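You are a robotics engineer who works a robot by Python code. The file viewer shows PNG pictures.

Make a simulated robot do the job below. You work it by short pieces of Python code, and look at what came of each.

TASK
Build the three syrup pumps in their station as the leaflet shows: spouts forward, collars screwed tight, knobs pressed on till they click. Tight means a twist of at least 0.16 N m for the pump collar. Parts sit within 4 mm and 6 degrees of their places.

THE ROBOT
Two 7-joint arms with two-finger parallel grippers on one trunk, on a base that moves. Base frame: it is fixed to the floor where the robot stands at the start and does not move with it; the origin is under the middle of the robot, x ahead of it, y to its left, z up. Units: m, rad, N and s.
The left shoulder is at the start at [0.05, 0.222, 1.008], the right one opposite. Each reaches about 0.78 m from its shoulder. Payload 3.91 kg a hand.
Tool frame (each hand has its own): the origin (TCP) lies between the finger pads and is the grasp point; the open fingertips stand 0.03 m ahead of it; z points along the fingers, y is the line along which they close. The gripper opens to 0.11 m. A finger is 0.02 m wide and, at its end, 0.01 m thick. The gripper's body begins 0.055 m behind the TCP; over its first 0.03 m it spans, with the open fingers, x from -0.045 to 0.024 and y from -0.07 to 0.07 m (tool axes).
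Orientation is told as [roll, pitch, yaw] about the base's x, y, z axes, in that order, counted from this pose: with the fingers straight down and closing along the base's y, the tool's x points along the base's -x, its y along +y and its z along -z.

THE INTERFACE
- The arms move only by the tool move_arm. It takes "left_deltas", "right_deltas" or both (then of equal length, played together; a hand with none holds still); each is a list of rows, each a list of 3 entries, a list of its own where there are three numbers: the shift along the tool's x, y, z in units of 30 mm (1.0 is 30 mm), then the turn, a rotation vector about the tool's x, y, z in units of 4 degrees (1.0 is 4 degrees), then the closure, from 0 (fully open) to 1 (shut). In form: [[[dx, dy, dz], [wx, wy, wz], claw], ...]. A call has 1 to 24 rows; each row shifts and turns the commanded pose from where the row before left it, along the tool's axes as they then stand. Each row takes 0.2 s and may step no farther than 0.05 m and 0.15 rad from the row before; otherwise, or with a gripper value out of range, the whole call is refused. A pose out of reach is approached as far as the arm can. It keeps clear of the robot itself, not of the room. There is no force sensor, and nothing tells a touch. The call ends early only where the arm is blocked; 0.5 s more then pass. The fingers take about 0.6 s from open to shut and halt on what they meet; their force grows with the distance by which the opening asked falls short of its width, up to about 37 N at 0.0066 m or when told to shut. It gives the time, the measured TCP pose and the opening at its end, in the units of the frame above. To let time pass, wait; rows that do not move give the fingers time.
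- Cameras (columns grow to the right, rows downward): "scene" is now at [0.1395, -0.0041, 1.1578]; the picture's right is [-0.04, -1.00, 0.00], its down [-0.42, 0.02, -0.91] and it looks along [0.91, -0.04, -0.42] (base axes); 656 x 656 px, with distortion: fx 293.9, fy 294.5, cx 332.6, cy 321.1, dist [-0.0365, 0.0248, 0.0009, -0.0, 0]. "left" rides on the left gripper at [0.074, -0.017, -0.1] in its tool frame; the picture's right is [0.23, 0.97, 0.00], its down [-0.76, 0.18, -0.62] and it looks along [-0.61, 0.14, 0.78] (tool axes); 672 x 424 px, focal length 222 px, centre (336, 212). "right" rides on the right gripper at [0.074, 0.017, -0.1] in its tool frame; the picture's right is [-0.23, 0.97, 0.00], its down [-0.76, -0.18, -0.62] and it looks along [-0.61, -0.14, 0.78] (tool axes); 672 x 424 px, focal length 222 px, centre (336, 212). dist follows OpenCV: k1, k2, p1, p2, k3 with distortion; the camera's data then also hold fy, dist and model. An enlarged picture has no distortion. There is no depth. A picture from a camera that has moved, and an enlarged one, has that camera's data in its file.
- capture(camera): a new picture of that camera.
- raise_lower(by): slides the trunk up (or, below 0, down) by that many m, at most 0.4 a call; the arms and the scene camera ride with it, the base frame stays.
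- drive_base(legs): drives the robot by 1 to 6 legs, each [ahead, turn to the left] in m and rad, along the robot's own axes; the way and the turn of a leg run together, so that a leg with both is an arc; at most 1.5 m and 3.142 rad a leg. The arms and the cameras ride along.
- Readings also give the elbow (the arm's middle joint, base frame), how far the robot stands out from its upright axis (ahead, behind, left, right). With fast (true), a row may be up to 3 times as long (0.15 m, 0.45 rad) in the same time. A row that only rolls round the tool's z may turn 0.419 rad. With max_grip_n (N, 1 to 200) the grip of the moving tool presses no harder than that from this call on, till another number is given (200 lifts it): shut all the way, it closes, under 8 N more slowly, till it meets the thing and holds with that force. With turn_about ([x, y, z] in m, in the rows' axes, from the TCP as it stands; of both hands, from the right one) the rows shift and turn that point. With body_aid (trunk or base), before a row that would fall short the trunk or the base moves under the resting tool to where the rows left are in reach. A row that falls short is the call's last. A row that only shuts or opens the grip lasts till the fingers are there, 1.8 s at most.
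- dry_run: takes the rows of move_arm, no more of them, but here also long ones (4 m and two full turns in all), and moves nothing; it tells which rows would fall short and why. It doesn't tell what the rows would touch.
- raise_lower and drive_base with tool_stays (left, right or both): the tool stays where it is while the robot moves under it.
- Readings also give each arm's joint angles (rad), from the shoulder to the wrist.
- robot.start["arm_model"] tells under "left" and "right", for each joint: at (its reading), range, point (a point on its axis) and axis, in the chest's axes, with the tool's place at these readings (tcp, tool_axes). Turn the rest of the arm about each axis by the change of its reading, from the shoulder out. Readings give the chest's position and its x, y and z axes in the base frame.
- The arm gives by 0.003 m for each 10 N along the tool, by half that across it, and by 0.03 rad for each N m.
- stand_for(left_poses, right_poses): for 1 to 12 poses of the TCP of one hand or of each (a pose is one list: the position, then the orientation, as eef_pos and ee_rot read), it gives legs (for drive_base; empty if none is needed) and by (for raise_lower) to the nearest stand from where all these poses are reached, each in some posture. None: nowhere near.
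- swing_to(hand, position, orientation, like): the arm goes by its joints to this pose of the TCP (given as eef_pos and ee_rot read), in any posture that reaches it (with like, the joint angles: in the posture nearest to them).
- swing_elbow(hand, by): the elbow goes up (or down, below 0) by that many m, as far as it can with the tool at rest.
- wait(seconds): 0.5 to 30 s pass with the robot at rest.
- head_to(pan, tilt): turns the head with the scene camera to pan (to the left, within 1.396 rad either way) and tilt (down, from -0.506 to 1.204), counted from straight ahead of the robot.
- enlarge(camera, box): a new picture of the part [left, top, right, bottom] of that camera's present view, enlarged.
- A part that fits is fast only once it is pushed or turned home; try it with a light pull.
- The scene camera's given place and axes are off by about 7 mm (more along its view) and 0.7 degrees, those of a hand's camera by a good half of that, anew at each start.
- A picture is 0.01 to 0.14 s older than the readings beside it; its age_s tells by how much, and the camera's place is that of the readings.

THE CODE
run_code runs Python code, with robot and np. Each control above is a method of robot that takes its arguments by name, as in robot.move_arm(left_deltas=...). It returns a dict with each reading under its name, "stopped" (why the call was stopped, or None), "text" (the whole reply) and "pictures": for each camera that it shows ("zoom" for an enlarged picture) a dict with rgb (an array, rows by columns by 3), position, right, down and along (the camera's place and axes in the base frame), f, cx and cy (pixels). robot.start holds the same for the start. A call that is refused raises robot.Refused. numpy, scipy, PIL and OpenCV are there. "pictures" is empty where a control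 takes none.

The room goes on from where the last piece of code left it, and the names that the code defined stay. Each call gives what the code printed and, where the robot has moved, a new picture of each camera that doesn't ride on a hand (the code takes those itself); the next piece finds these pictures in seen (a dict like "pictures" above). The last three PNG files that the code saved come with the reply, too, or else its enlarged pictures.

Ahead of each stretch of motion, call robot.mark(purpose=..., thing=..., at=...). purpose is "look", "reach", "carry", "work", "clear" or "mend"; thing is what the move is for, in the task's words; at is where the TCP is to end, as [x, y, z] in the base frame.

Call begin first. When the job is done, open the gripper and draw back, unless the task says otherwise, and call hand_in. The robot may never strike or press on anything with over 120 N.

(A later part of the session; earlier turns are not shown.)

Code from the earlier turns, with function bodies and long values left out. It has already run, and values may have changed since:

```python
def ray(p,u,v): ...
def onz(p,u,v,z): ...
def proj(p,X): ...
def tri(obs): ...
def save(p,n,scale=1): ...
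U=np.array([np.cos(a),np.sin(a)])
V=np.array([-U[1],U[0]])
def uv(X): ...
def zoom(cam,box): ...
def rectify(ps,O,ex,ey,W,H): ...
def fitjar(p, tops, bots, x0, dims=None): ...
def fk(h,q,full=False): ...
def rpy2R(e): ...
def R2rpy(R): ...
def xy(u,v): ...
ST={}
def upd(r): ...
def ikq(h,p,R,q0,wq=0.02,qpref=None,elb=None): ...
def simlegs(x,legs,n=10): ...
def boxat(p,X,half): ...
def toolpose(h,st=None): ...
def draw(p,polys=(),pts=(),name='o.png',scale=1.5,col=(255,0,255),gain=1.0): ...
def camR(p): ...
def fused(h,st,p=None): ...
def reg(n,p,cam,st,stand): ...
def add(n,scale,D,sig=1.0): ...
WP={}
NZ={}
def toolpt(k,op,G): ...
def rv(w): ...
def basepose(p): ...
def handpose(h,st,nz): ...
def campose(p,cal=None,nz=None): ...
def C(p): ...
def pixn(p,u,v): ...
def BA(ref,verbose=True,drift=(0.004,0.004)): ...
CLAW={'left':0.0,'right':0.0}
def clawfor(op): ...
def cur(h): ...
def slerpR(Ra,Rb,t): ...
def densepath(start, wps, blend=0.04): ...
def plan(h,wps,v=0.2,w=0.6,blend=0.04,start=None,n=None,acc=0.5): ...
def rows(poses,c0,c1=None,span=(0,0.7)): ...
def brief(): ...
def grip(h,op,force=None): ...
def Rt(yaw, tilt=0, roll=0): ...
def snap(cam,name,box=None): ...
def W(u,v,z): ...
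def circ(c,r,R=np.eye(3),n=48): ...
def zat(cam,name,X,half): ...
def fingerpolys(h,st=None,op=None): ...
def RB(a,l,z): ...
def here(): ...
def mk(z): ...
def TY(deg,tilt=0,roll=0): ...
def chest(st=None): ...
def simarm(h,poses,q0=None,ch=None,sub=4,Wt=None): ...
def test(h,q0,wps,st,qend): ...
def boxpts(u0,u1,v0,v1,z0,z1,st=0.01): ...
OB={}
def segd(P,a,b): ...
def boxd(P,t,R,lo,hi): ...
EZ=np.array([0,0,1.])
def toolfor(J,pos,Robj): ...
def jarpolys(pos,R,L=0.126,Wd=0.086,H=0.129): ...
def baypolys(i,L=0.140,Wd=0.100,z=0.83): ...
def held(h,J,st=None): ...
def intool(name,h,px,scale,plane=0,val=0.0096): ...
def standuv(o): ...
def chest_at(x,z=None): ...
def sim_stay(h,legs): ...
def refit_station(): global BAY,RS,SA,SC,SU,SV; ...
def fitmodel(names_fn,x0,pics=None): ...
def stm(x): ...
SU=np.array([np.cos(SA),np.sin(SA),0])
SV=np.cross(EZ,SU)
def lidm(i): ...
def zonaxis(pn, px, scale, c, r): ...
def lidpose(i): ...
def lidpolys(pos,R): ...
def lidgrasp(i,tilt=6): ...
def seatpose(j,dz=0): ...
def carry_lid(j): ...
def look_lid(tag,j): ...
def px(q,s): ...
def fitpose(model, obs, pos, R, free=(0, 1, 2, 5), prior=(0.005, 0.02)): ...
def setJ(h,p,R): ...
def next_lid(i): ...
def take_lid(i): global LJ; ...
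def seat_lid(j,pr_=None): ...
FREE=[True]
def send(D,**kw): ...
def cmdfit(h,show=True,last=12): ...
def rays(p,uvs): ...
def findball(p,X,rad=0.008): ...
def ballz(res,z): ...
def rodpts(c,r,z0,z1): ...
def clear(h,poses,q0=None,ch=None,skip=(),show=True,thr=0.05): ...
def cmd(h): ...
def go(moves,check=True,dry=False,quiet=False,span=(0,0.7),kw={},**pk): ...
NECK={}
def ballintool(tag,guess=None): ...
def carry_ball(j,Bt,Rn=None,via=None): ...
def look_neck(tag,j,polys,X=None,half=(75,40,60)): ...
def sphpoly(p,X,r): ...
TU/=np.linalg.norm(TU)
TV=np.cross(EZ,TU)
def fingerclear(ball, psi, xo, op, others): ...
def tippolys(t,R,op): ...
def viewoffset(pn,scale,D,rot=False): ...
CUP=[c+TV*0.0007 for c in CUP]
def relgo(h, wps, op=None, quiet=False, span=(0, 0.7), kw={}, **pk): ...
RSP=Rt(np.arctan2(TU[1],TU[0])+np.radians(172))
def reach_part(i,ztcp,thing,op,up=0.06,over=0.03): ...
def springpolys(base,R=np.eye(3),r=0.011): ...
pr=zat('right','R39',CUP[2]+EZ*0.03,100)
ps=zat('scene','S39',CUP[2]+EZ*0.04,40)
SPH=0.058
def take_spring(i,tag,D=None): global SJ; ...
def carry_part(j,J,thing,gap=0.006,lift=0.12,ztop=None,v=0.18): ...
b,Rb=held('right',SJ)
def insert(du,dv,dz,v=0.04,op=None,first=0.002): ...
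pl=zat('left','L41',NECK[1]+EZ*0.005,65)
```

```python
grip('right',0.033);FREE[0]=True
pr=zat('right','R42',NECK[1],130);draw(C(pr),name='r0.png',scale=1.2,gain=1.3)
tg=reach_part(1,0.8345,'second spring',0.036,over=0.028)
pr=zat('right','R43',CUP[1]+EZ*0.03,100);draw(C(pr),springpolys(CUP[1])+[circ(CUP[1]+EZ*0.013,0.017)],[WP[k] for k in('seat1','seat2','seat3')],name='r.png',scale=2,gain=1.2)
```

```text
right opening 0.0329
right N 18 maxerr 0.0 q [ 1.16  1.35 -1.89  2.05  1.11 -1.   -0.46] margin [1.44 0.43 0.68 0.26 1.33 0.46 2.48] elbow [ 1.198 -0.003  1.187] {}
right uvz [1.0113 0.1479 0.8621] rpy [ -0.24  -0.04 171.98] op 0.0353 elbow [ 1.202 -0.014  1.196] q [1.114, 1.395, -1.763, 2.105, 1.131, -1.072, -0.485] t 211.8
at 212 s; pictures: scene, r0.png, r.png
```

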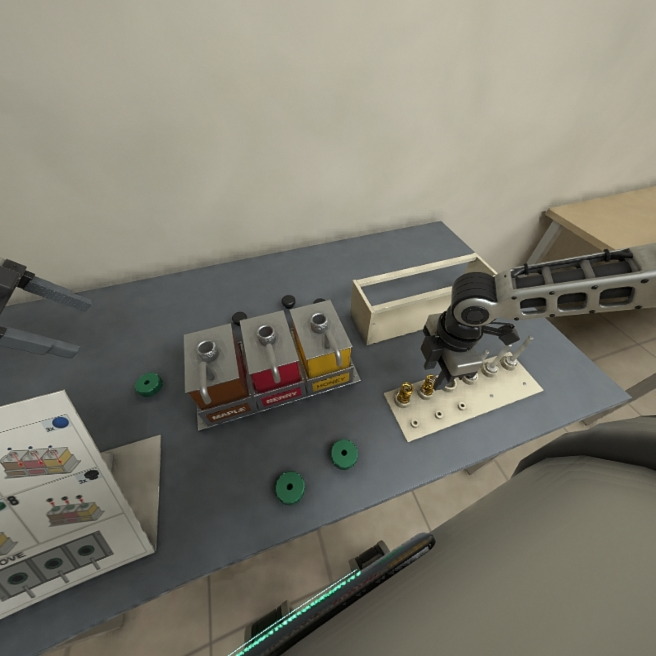

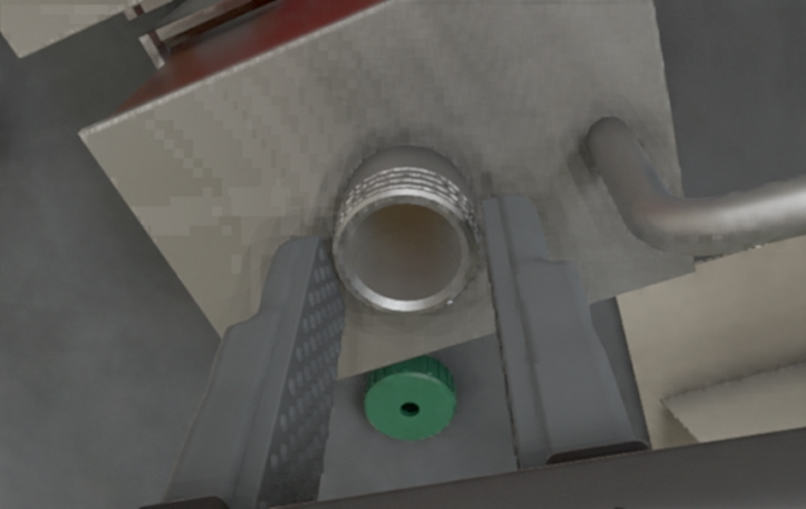

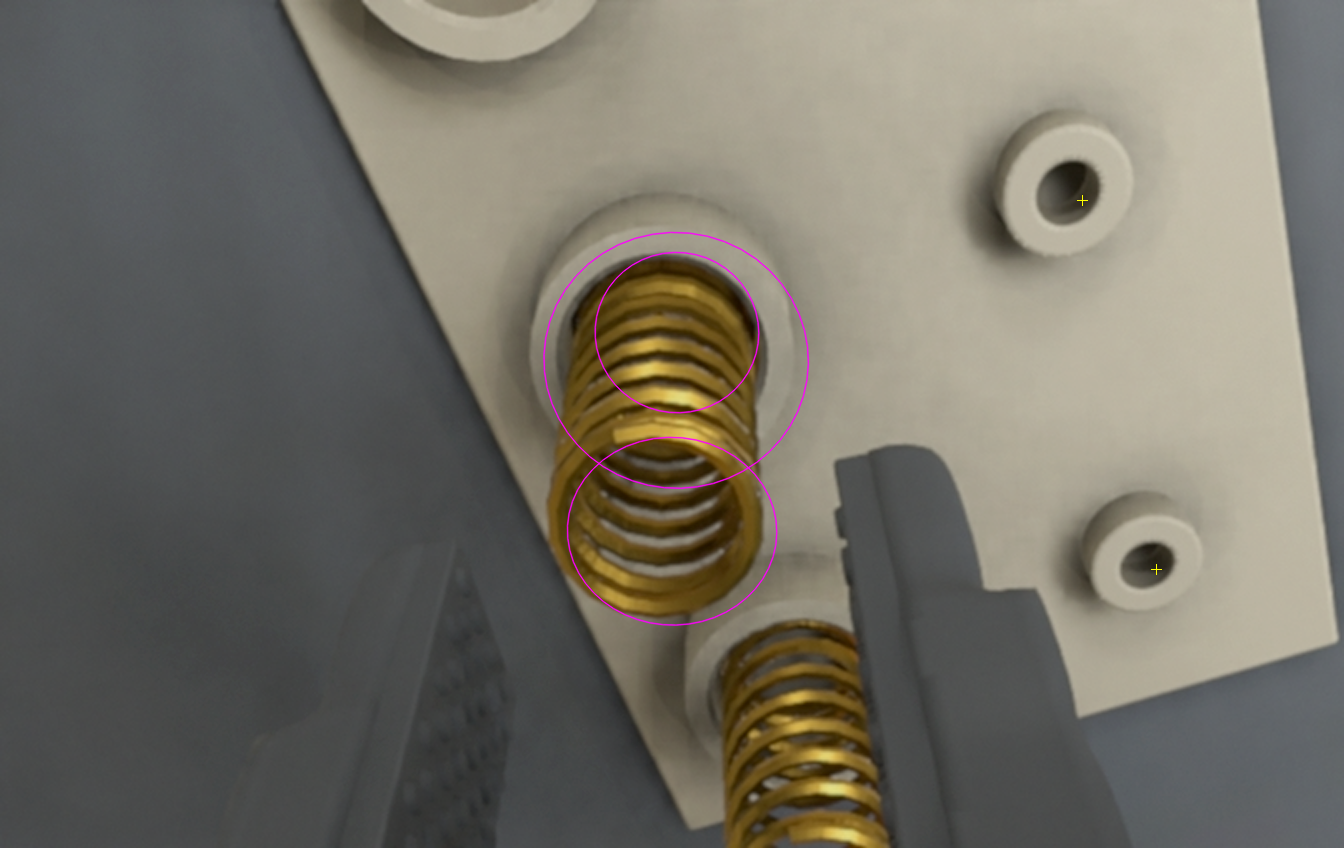

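```python
take_spring(1,'R43',dict(seat2=(1069,193),seat1=(1147,565),trayFL=(1337,642),trayBL=(690,829)))
r=carry_part(2,SJ,'spring',ztop=1.058,lift=0.135)
snap('right','tmp');b,Rb=held('right',SJ);print(uv(b),uv(NECK[2]))
look_neck('44',2,springpolys(b,Rb),X=NECK[2]+EZ*0.02,half=(75,40,60))
```

```text
view offset mm [ 0.21  1.14 -2.58] yaw 0.12 max px 3.71
right uvz [1.013  0.1476 0.8344] rpy [  0.2   0.1 171.9] op 0.0326 lag [-0.  -0.  -0.3] q [1.059, 1.344, -1.785, 2.032, 1.096, -1.011, -0.475] t 213.1
right opening 0.0227
right N 16 maxerr 0.0 q [ 1.45  0.39 -1.54  1.52  1.46 -1.55 -0.19] margin [1.43 0.79 0.79 0.25 1.29 0.35 2.45] elbow [0.984 0.181 1.197] {}
part clearance (np.float64(0.021772962210815313), 'pumps')
right uvz [0.7182 0.2912 0.9988] rpy [  0.18   0.11 171.92] op 0.0227 elbow [0.981 0.177 1.192] q [1.454, 0.387, -1.536, 1.517, 1.466, -1.56, -0.187] t 218.3
[0.7185 0.2911 0.9291] [0.7186 0.293  0.9227]
at 218 s; pictures: scene, r.png, z1.png, l.png
```

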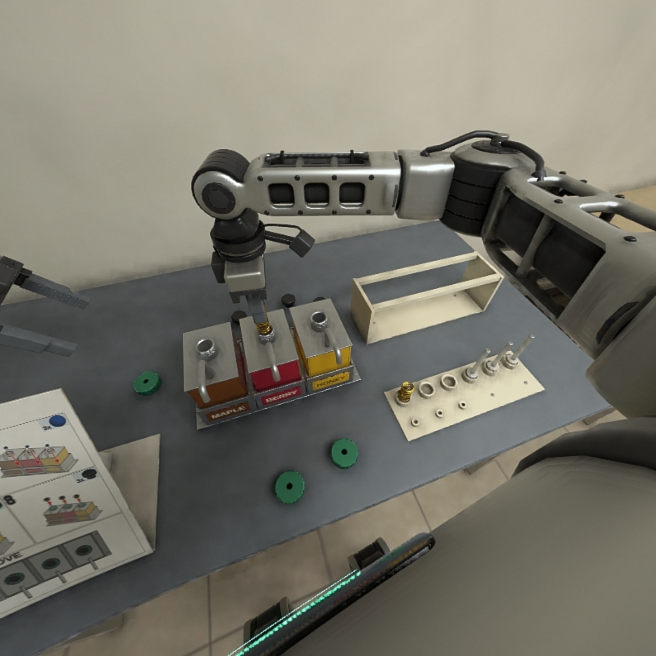

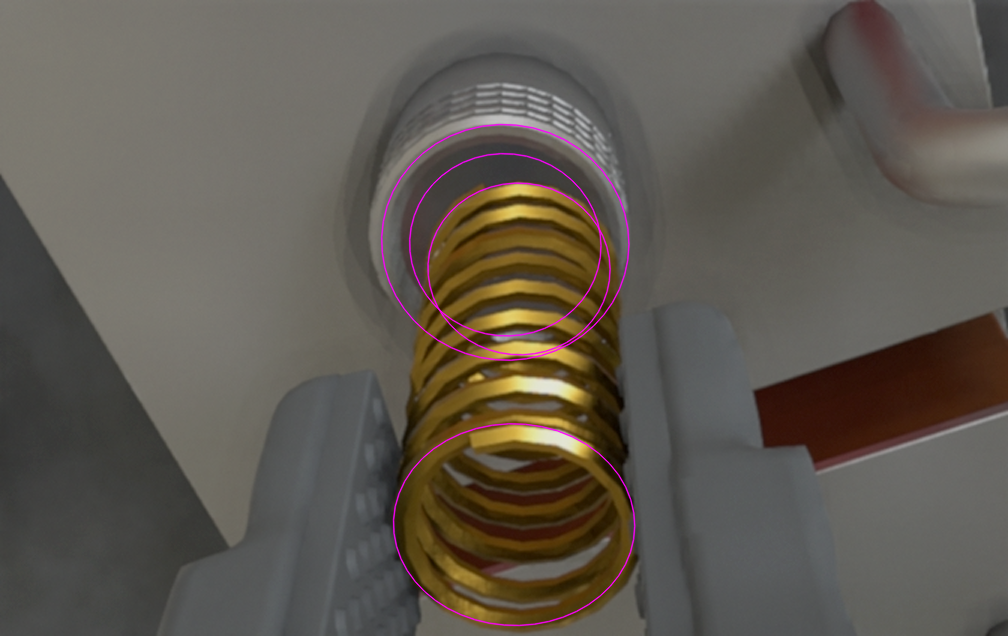

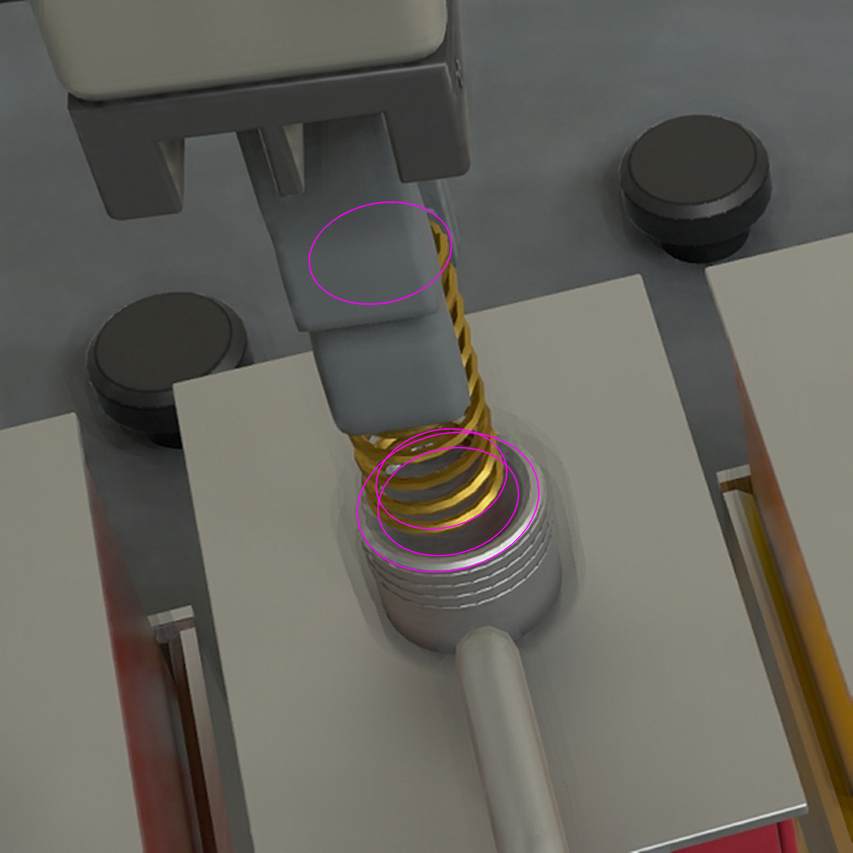

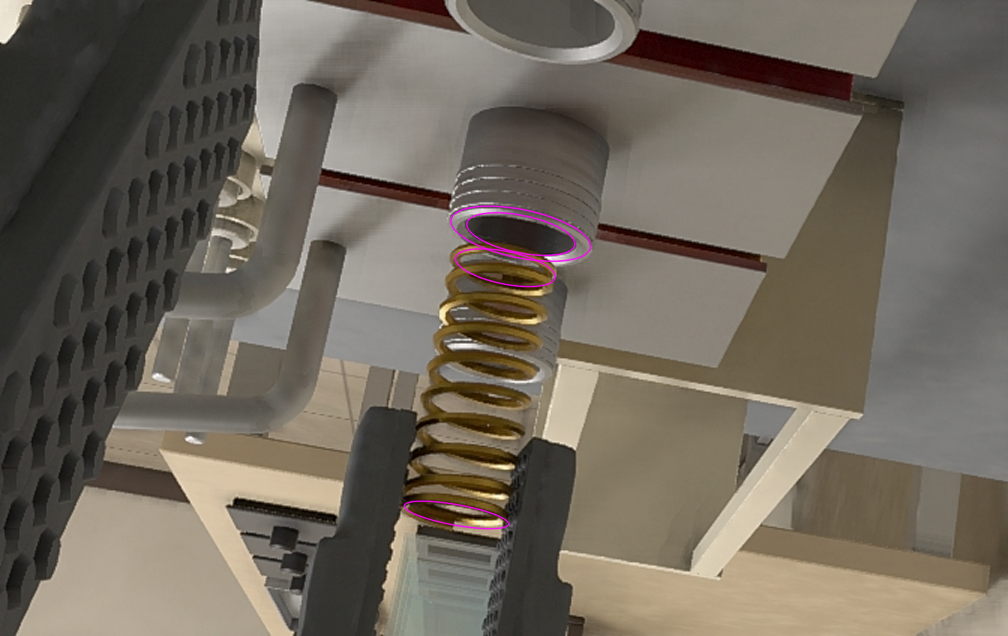

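```python
FREE[0]=False
lag=insert(0.0007,0.0024,0.0425)
pl=zat('left','L45',NECK[2]+EZ*0.005,60);draw(C(pl),springpolys(*held('right',SJ)),name='l0.png',scale=1.2,gain=1.3)
if lag[2]<1.8:
    grip('right',0.033);FREE[0]=True
    pr=zat('right','R46',NECK[2],130);draw(C(pr),name='r0.png',scale=1.2,gain=1.3)
    tg=reach_part(0,0.8345,'third spring',0.036,over=0.028)
    pr=zat('right','R47',CUP[0]+EZ*0.03,100);draw(C(pr),springpolys(CUP[0])+[circ(CUP[0]+EZ*0.013,0.017)],[WP[k] for k in('seat1','seat2','seat3','trayFL','trayBL')],name='r.png',scale=2,gain=1.2)
```

```text
uvz [0.7188 0.295  0.9558] lag [-0.6 -0.3 -0.4] op 0.0227
right opening 0.0329
right N 14 maxerr 0.0 q [ 1.06  1.21 -1.76  2.09  1.04 -1.11 -0.29] margin [1.5  0.78 0.81 0.24 1.37 0.41 2.69] elbow [1.18  0.026 1.163] {}
right uvz [0.9551 0.1456 0.863 ] rpy [ -0.09   0.07 171.89] op 0.0356 elbow [1.186 0.017 1.178] q [1.124, 1.253, -1.749, 2.166, 1.086, -1.169, -0.29] t 223.9
at 224 s; pictures: scene, l0.png, r0.png, r.png
```

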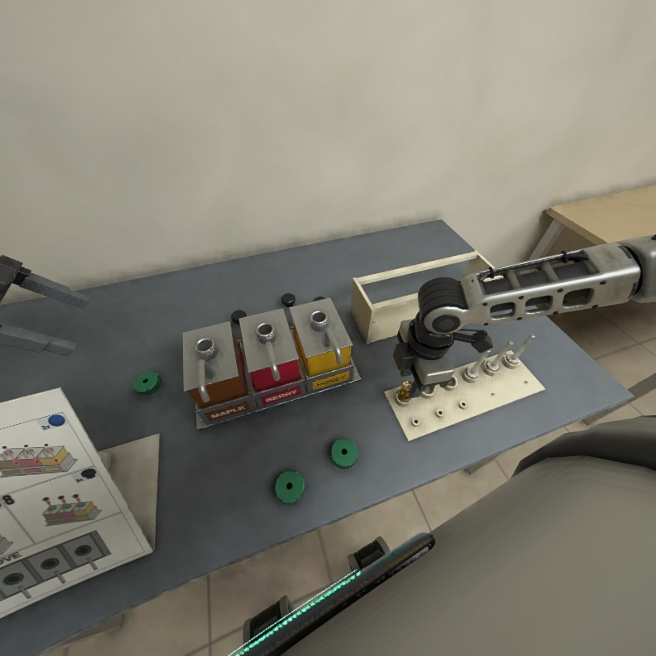

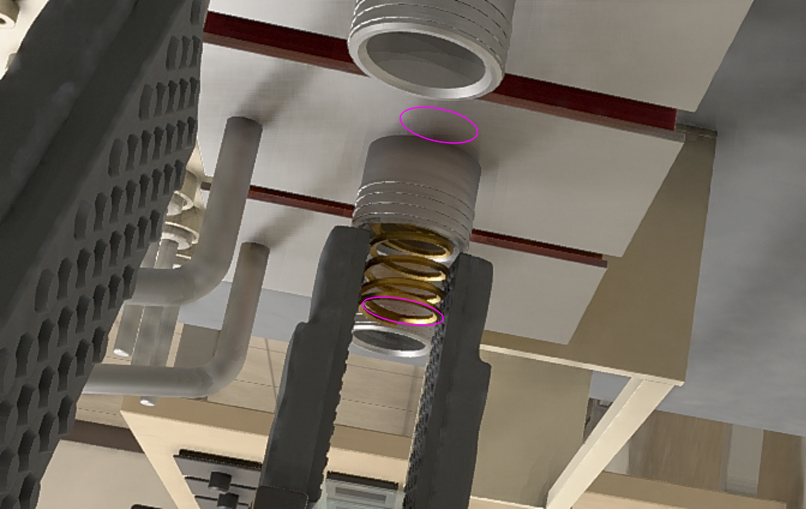

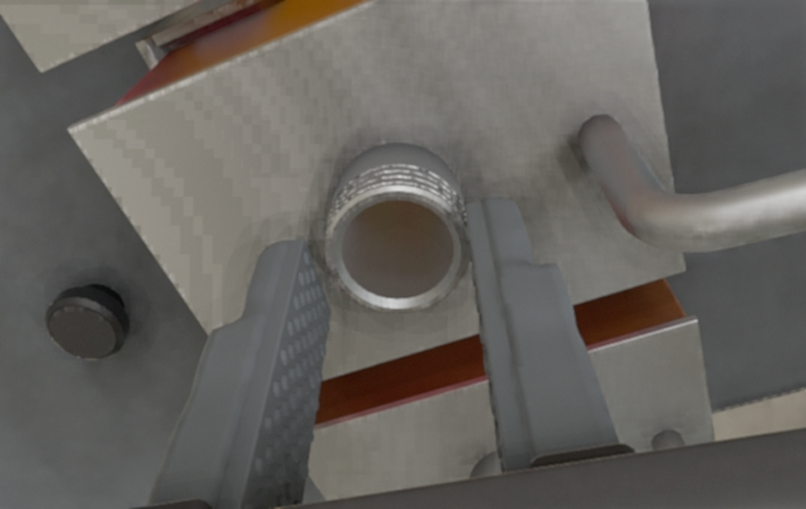

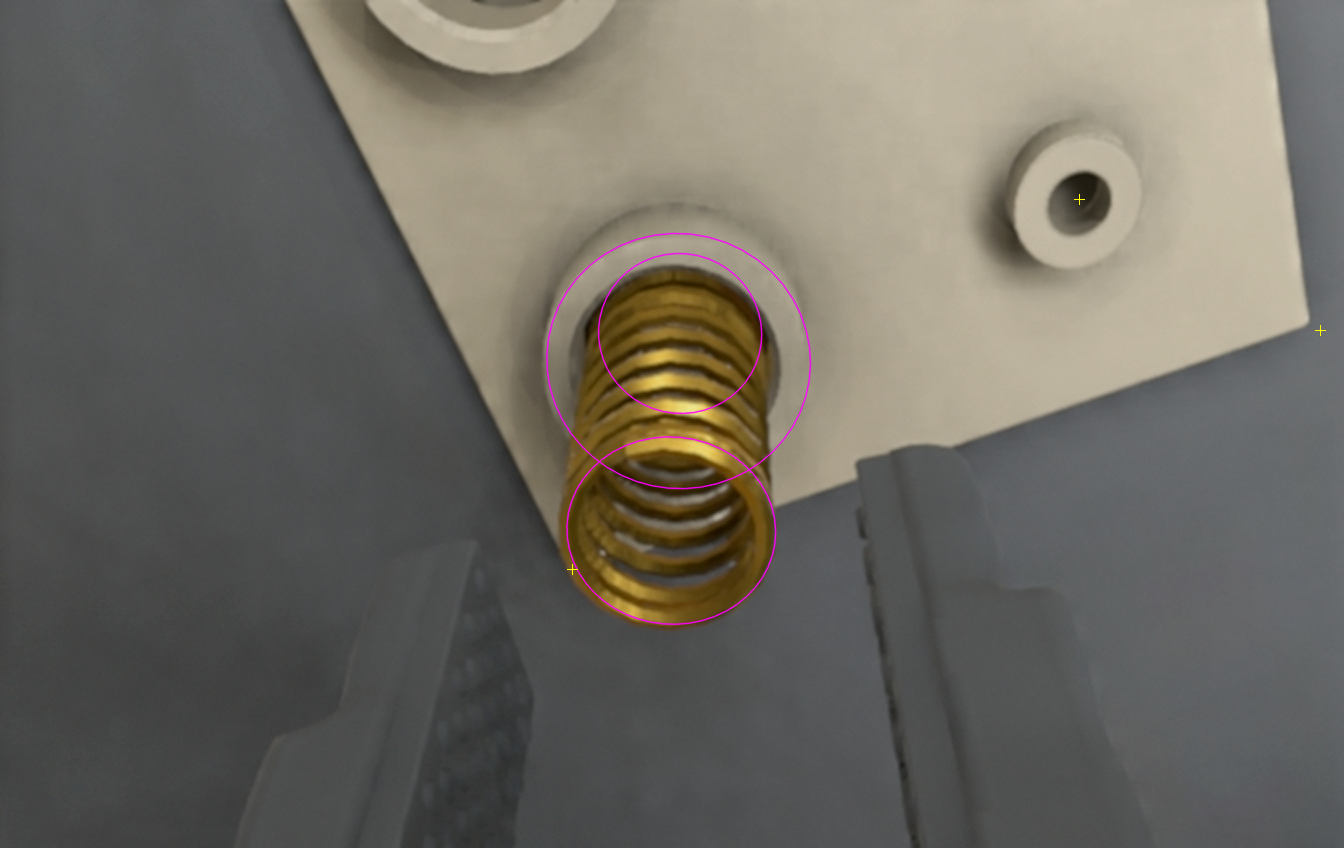

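```python
CUP[0]=CUP[0]+TV*0.0004
take_spring(0,'R47',None)
r=carry_part(3,SJ,'spring',ztop=1.05,lift=0.15)
snap('right','tmp');b,Rb=held('right',SJ);print(uv(b),uv(NECK[3]))
look_neck('48',3,springpolys(b,Rb),X=NECK[3]+EZ*0.02,half=(75,40,56))
```

```text
right uvz [0.9575 0.1477 0.8344] rpy [  0.33  -0.03 171.89] op 0.0321 lag [-0.2 -0.6  0.1] q [1.07, 1.211, -1.768, 2.087, 1.051, -1.107, -0.297] t 225.3
right opening 0.0229
right N 13 maxerr 0.0 q [ 1.45  0.71 -1.53  1.71  1.48 -1.55 -0.32] margin [1.44 1.11 0.81 0.2  1.29 0.36 2.64] elbow [1.071 0.146 1.197] {}
part clearance (np.float64(0.026411609607288288), 'pumps')
right uvz [0.8211 0.29   0.9966] rpy [  0.33   0.01 171.9 ] op 0.0227 elbow [1.073 0.146 1.195] q [1.436, 0.703, -1.518, 1.705, 1.471, -1.552, -0.316] t 229.7
[0.8219 0.2896 0.9269] [0.8213 0.2905 0.9223]
at 230 s; pictures: scene, r.png, z1.png, l.png
```

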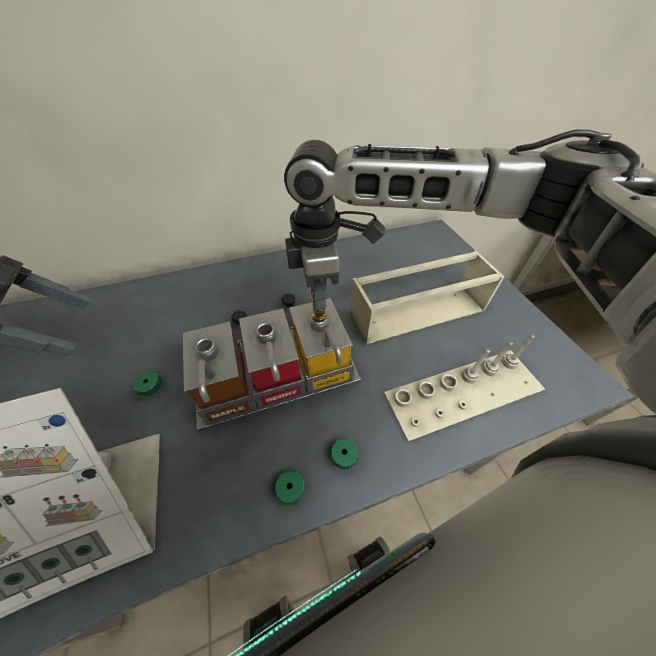

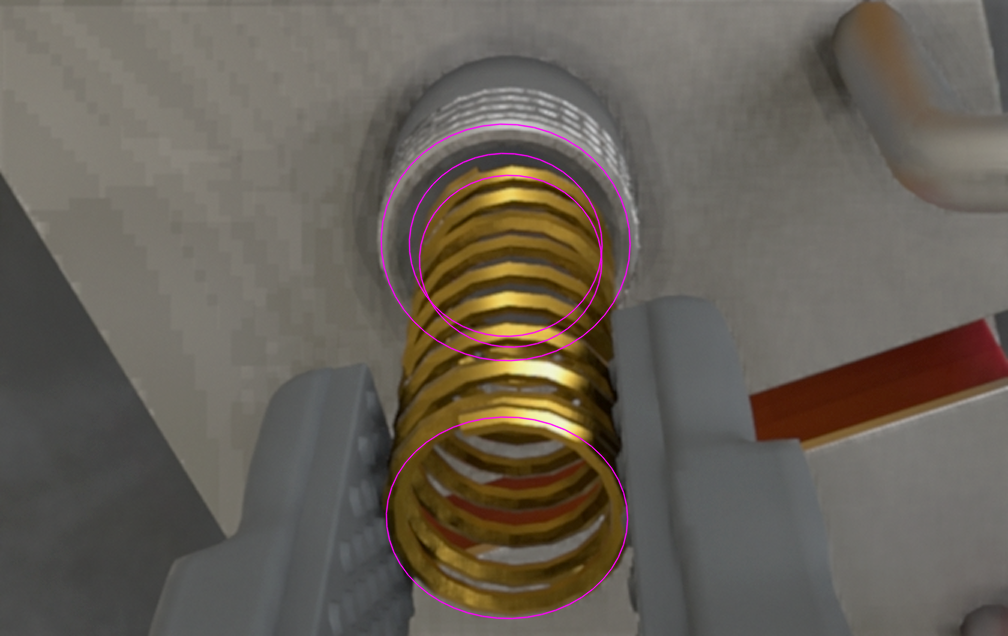

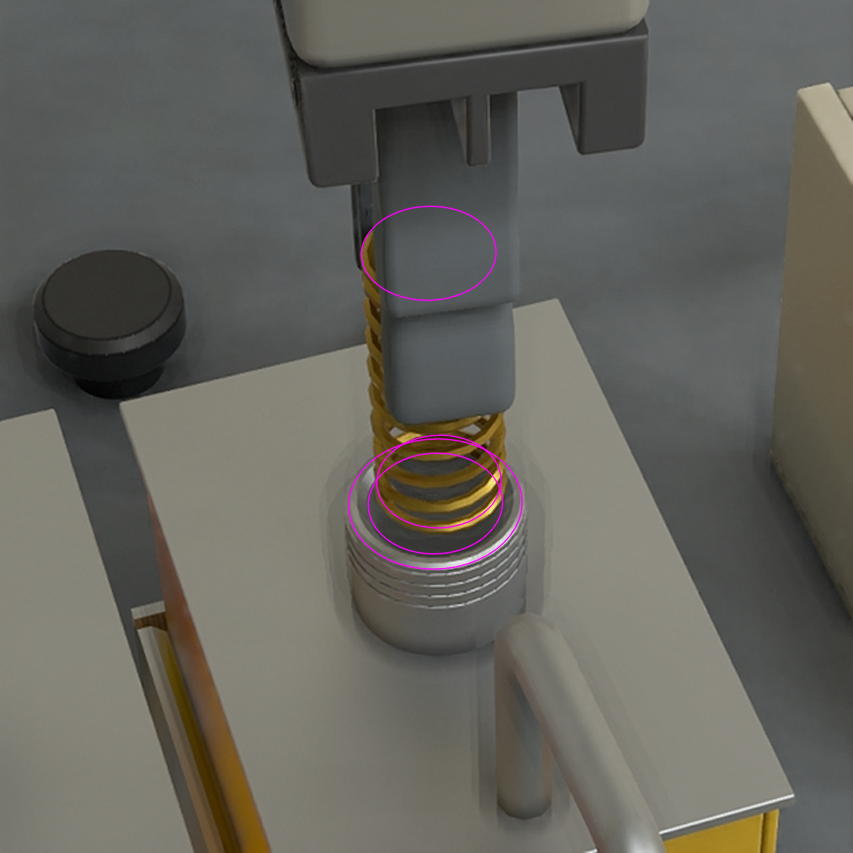

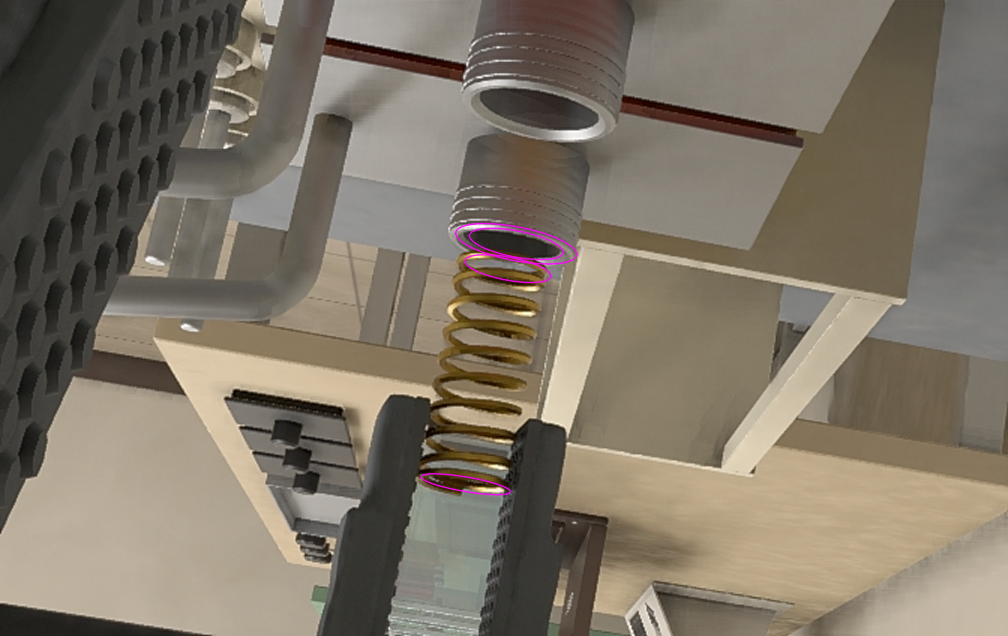

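```python
FREE[0]=False
lag=insert(-0.0007,0.0008,0.0405)
if lag[2]<1.8:
    grip('right',0.033);FREE[0]=True
    pr=zat('right','R49',NECK[3],130);draw(C(pr),name='r0.png',scale=1.2,gain=1.3)
    tg=reach_part(5,0.874,'first plunger',0.028,over=0.035)
    PLH=0.1043
    def plpolys(base,R=np.eye(3)): return [circ(base+R[:,2]*PLH,0.005,R),circ(base+R[:,2]*0.018,0.012,R),circ(base,0.012,R),circ(base+R[:,2]*0.018,0.005,R)]
    pr=zat('right','R50',CUP[5]+EZ*0.06,110);draw(C(pr),plpolys(CUP[5])+[circ(CUP[5]+EZ*0.013,0.017)],[WP[k] for k in('scr2','scr1','trayFR','trayBR','p3','p2')],name='r.png',scale=2,gain=1.2)
    ps=zat('scene','S50',CUP[4]+EZ*0.04,50);draw(C(ps),plpolys(CUP[5])+plpolys(CUP[4])+plpolys(CUP[3]),name='z1.png',scale=1.5,gain=1.2)
```

```text
uvz [0.8194 0.2906 0.9569] lag [-1.2 -0.6 -0.8] op 0.0227
right opening 0.0329
right N 18 maxerr 0.0 q [ 1.24  1.69 -1.83  1.6   1.6  -0.97 -1.41] margin [1.51 0.75 0.73 0.5  1.27 0.41 1.59] elbow [ 1.219 -0.093  1.225] {}
right uvz [1.2358 0.1458 0.91  ] rpy [ -0.22   0.12 171.82] op 0.0293 elbow [ 1.219 -0.108  1.232] q [1.25, 1.752, -1.737, 1.665, 1.581, -1.082, -1.408] t 236.2
at 236 s; pictures: scene, r0.png, r.png, z1.png
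```

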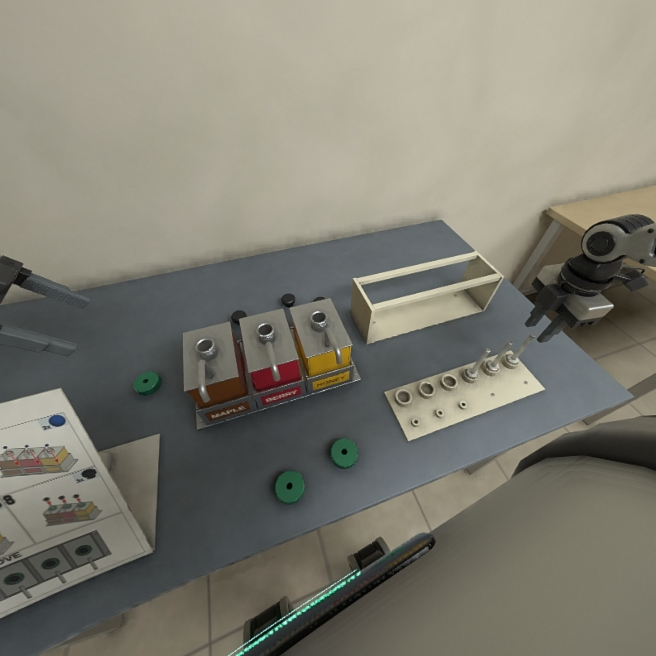

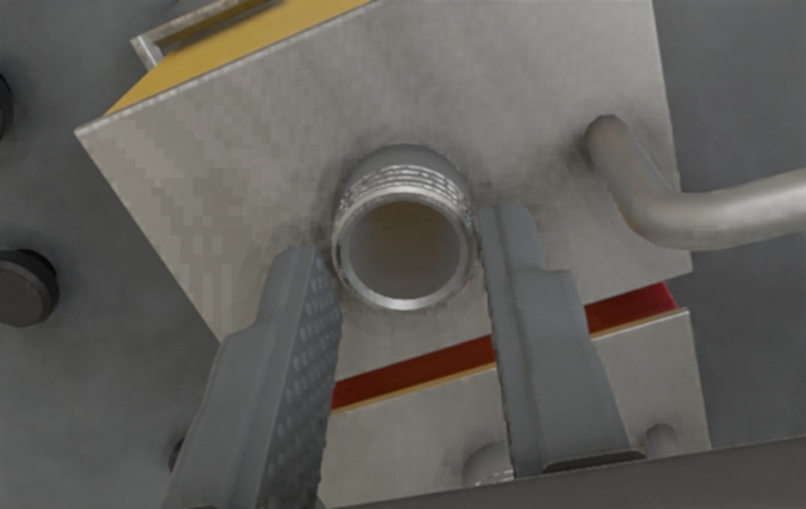

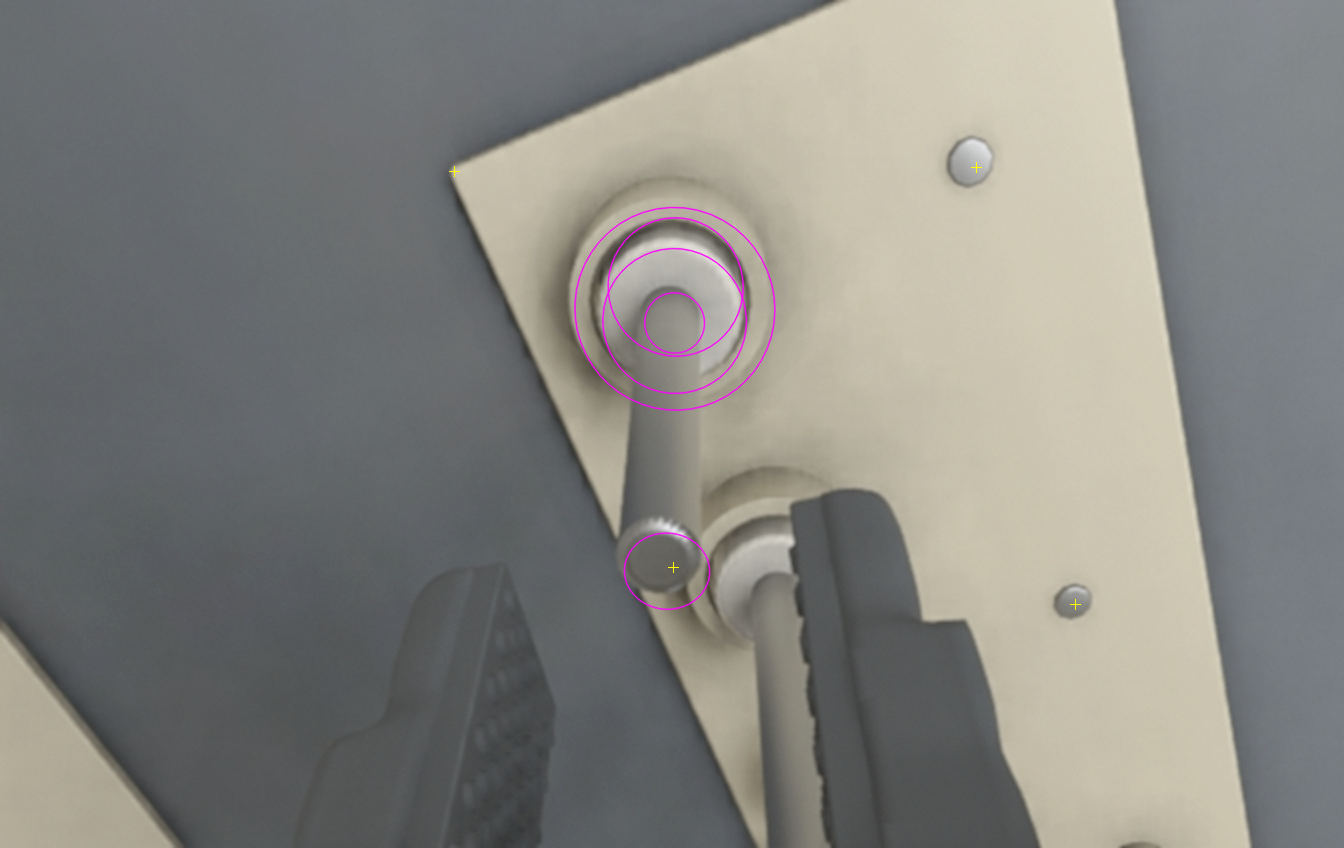

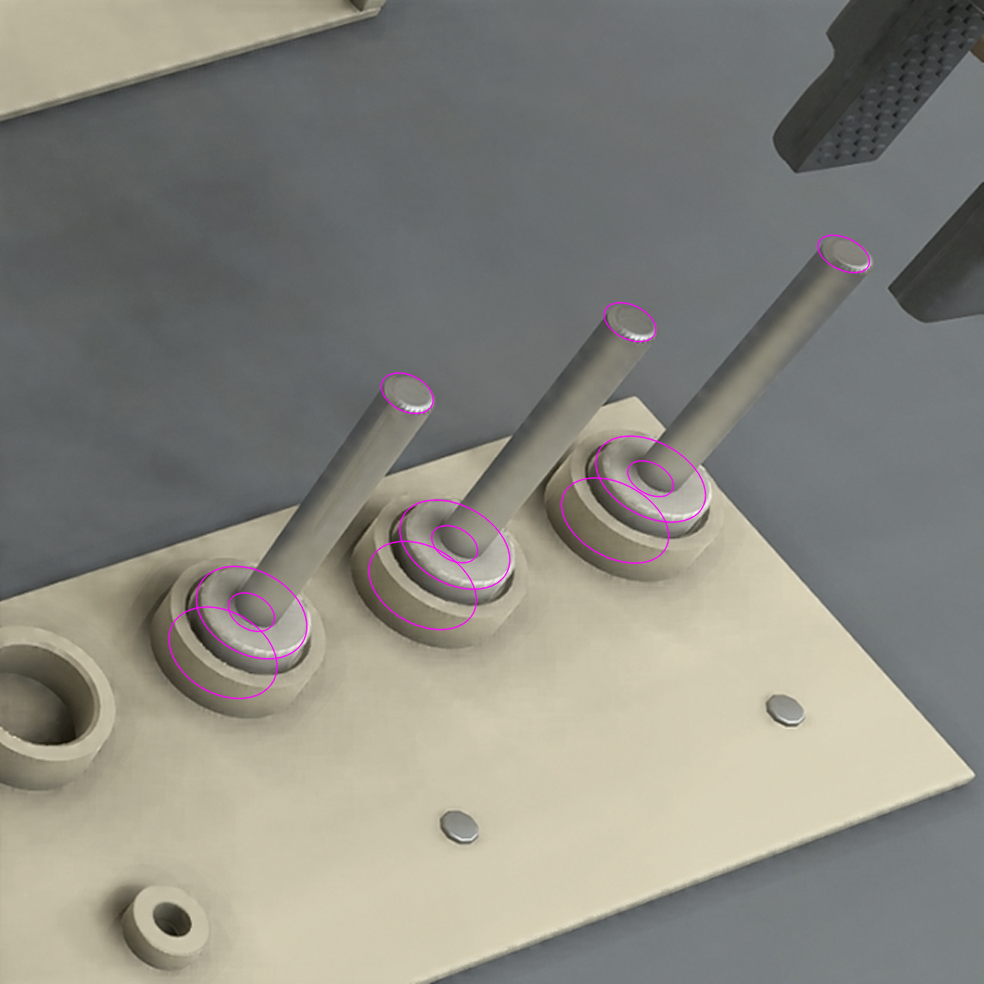

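```python
def plpolys(base,R=np.eye(3)): return [circ(base+R[:,2]*PLH,0.005,R),circ(base+R[:,2]*0.018,0.0125,R),circ(base,0.0125,R),circ(base+R[:,2]*0.018,0.005,R)]
def take_plunger(i,tag,top_px):
    global PJ
    top=onz(C(tag),*px(top_px,2),0.8683);print('rod top',uv(top),uv(CUP[i]))
    tg=top.copy();tg[2]=0.872
    relgo('right',[(tg+EZ*0.028,RSP),(tg,RSP)],op=0.02,v=0.06,blend=0.004)
    grip('right',0,force=20)
    p=zat('right',tag+'g',CUP[i]+EZ*0.07,110);t,R=handpose('right',ST,NZ)
    PJ=(R.T@np.array([0,0,-0.1075]),R.T)
    draw(C(p),plpolys(*held('right',PJ)),name='r0.png',scale=1.5,gain=1.2)
    OB.pop('plunger%d'%(i-2),None)
    assert 0.007<ST['right_opening']<0.012,ST['right_opening']
take_plunger(5,'R50',(659,559))
r=carry_part(1,PJ,'plunger',gap=0.005,lift=0.15,ztop=1.09)
snap('right','tmp');b,Rb=held('right',PJ);print(uv(b),uv(NECK[1]))
look_neck('51',1,plpolys(b,Rb)[1:],X=NECK[1]+EZ*0.012,half=(56,30,56))
```

```text
rod top [1.237  0.1466 0.8683] [1.2354 0.1463 0.7645]
right uvz [1.2357 0.1461 0.8713] rpy [  0.25  -0.04 171.82] op 0.0203 lag [-0.2 -0.7 -0.3] q [1.192, 1.677, -1.805, 1.593, 1.604, -0.963, -1.415] t 237.7
right opening 0.0088
right N 24 maxerr 0.0 q [ 1.5   0.04 -1.46  1.18  1.46 -1.65 -0.17] margin [1.39 0.43 0.78 0.56 1.24 0.22 1.58] elbow [0.878 0.184 1.206] {}
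part clearance (np.float64(0.015839386572536217), 'pumps')
right uvz [0.6115 0.2931 1.0348] rpy [  0.21   0.   171.92] op 0.0088 elbow [0.88  0.187 1.212] q [1.503, 0.035, -1.475, 1.183, 1.475, -1.632, -0.173] t 245.0
[0.6121 0.2919 0.9268] [0.6114 0.2925 0.9222]
at 245 s; pictures: scene, r.png, z1.png, l.png
```

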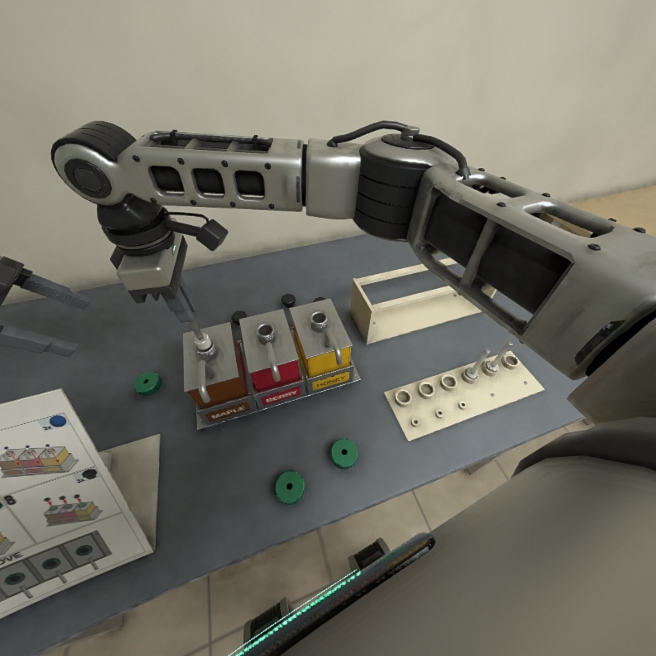

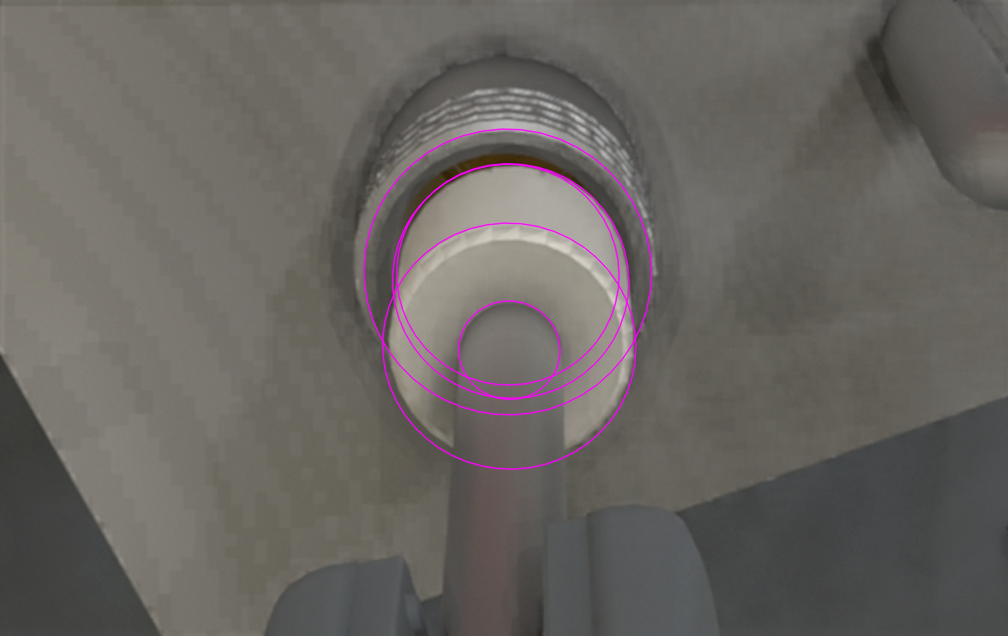

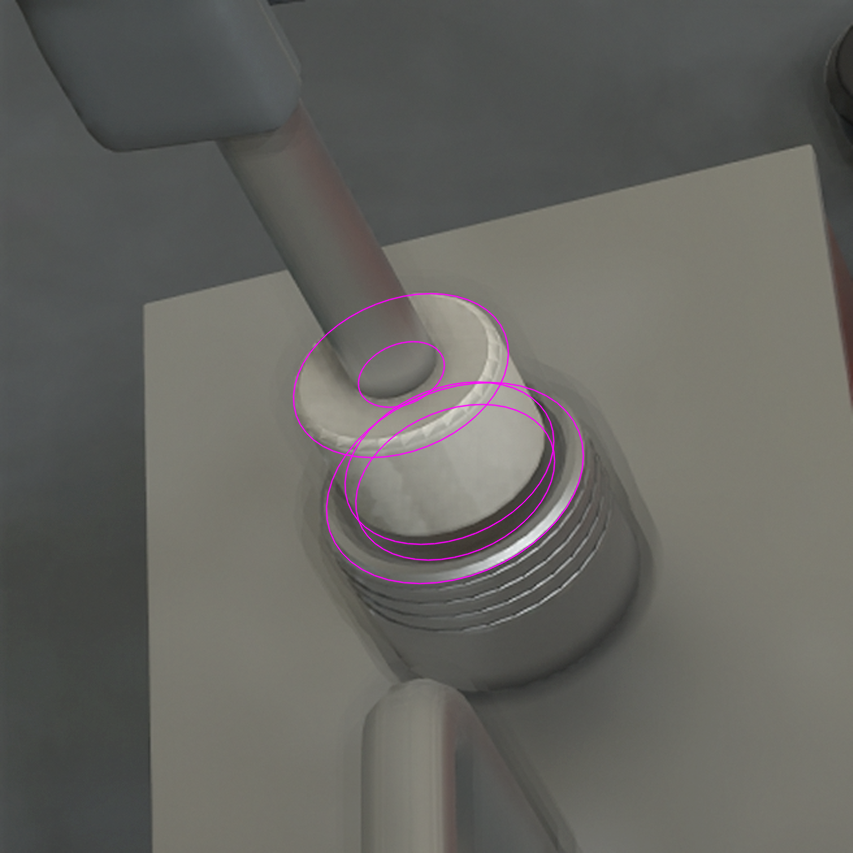

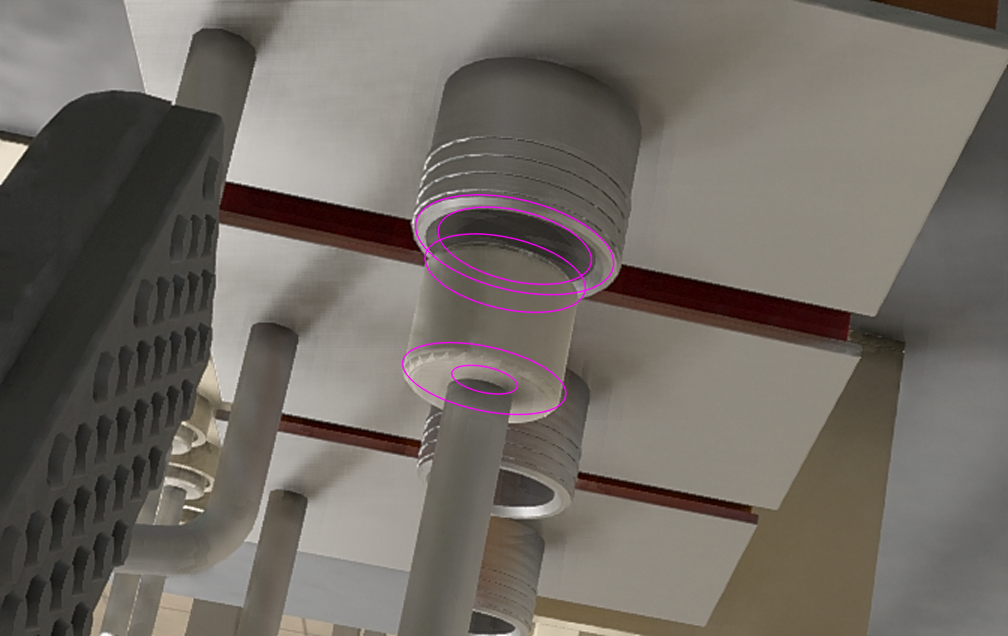

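```python
FREE[0]=False
lag=insert(-0.0002,0.0007,0.050,v=0.035)
b,Rb=held('right',PJ);pr=zat('right','R52',NECK[1]+EZ*0.025,90);b,Rb=held('right',PJ);draw(C(pr),plpolys(b,Rb)[:1],name='r0.png',scale=1.2,gain=1.3)
pl=zat('left','L52',NECK[1]+EZ*0.03,80);draw(C(pl),plpolys(b,Rb)[:1],name='l0.png',scale=1.2,gain=1.3)
```

```text
uvz [0.6118 0.293  0.9847] lag [ 0.6 -0.5  0.1] op 0.0088
at 247 s; pictures: scene, r0.png, l0.png
```

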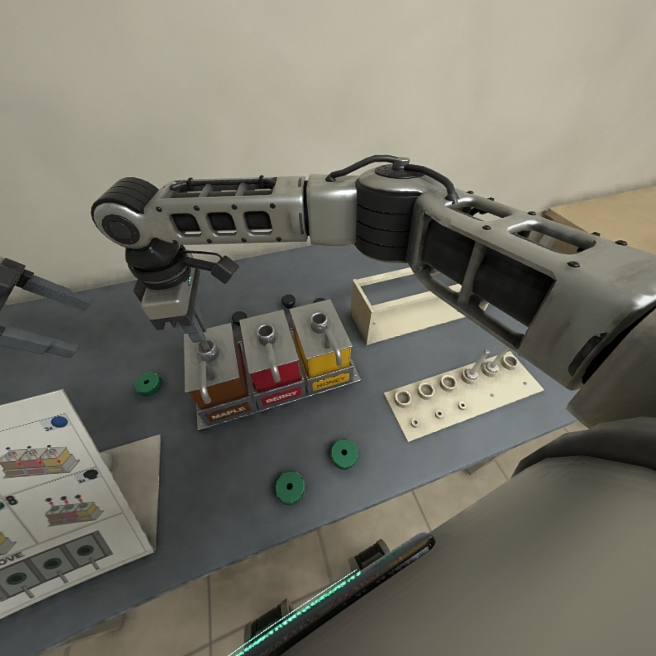

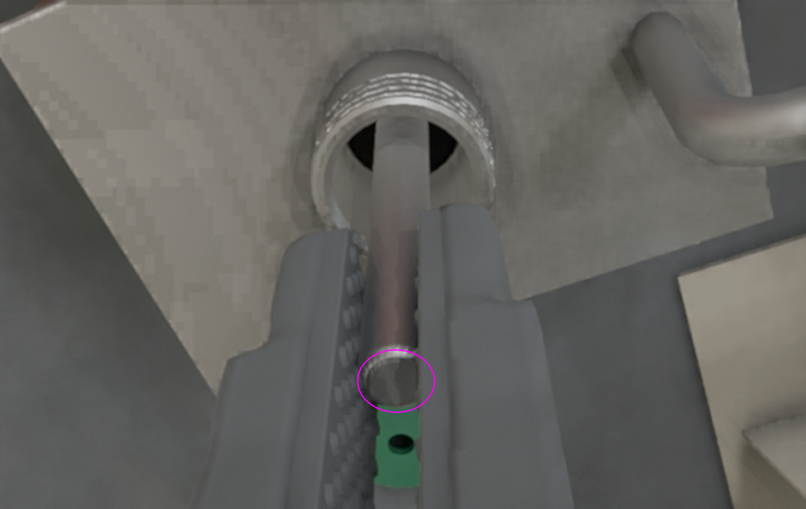

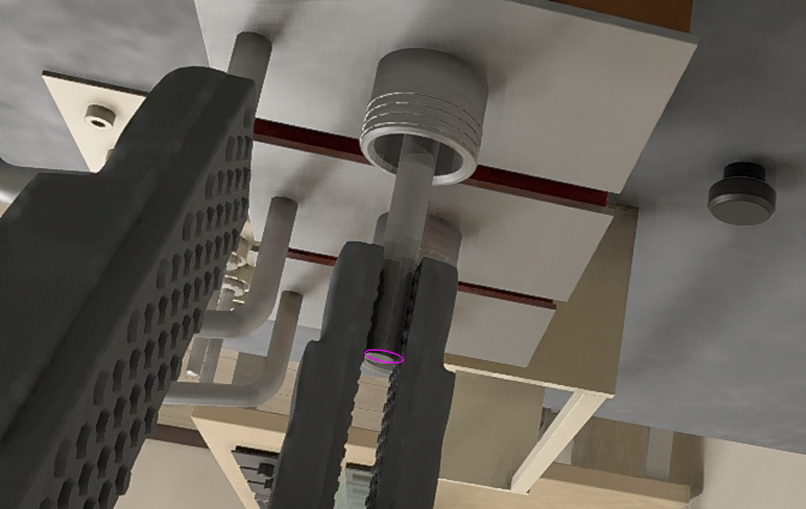

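```python
grip('right',0.028);FREE[0]=True
pl=zat('left','L53',NECK[1]+EZ*0.03,80)
tg=reach_part(4,0.872,'second plunger',0.028,over=0.035,up=0.06)
pr=zat('right','R54',CUP[4]+EZ*0.06,110);draw(C(pr),plpolys(CUP[4]),name='r.png',scale=2,gain=1.2)
pl=zat('left','L54',NECK[1]+EZ*0.025,70);draw(C(pl),[np.array([NECK[1],NECK[1]+EZ*0.06])],[NECK[1]+EZ*z for z in(0.02,0.03,0.04,0.05,0.06)],name='l.png',scale=1.5,gain=1.3)
ps=zat('scene','S54',NECK[1]+EZ*0.025,36);draw(C(ps),[np.array([NECK[1],NECK[1]+EZ*0.06])],[NECK[1]+EZ*z for z in(0.02,0.03,0.04,0.05,0.06)],name='z1.png',scale=1.3,gain=1.2)
```

```text
right opening 0.0277
right N 22 maxerr 0.0 q [ 1.16  1.66 -1.79  1.78  1.47 -0.96 -1.18] margin [1.46 0.43 0.78 0.36 1.32 0.35 1.8 ] elbow [ 1.219 -0.085  1.23 ] {}
right uvz [1.1809 0.1448 0.9076] rpy [  0.05   0.25 171.89] op 0.0277 elbow [ 1.22  -0.106  1.234] q [1.166, 1.744, -1.663, 1.85, 1.494, -1.082, -1.192] t 252.4
at 252 s; pictures: scene, r.png, l.png, z1.png
```

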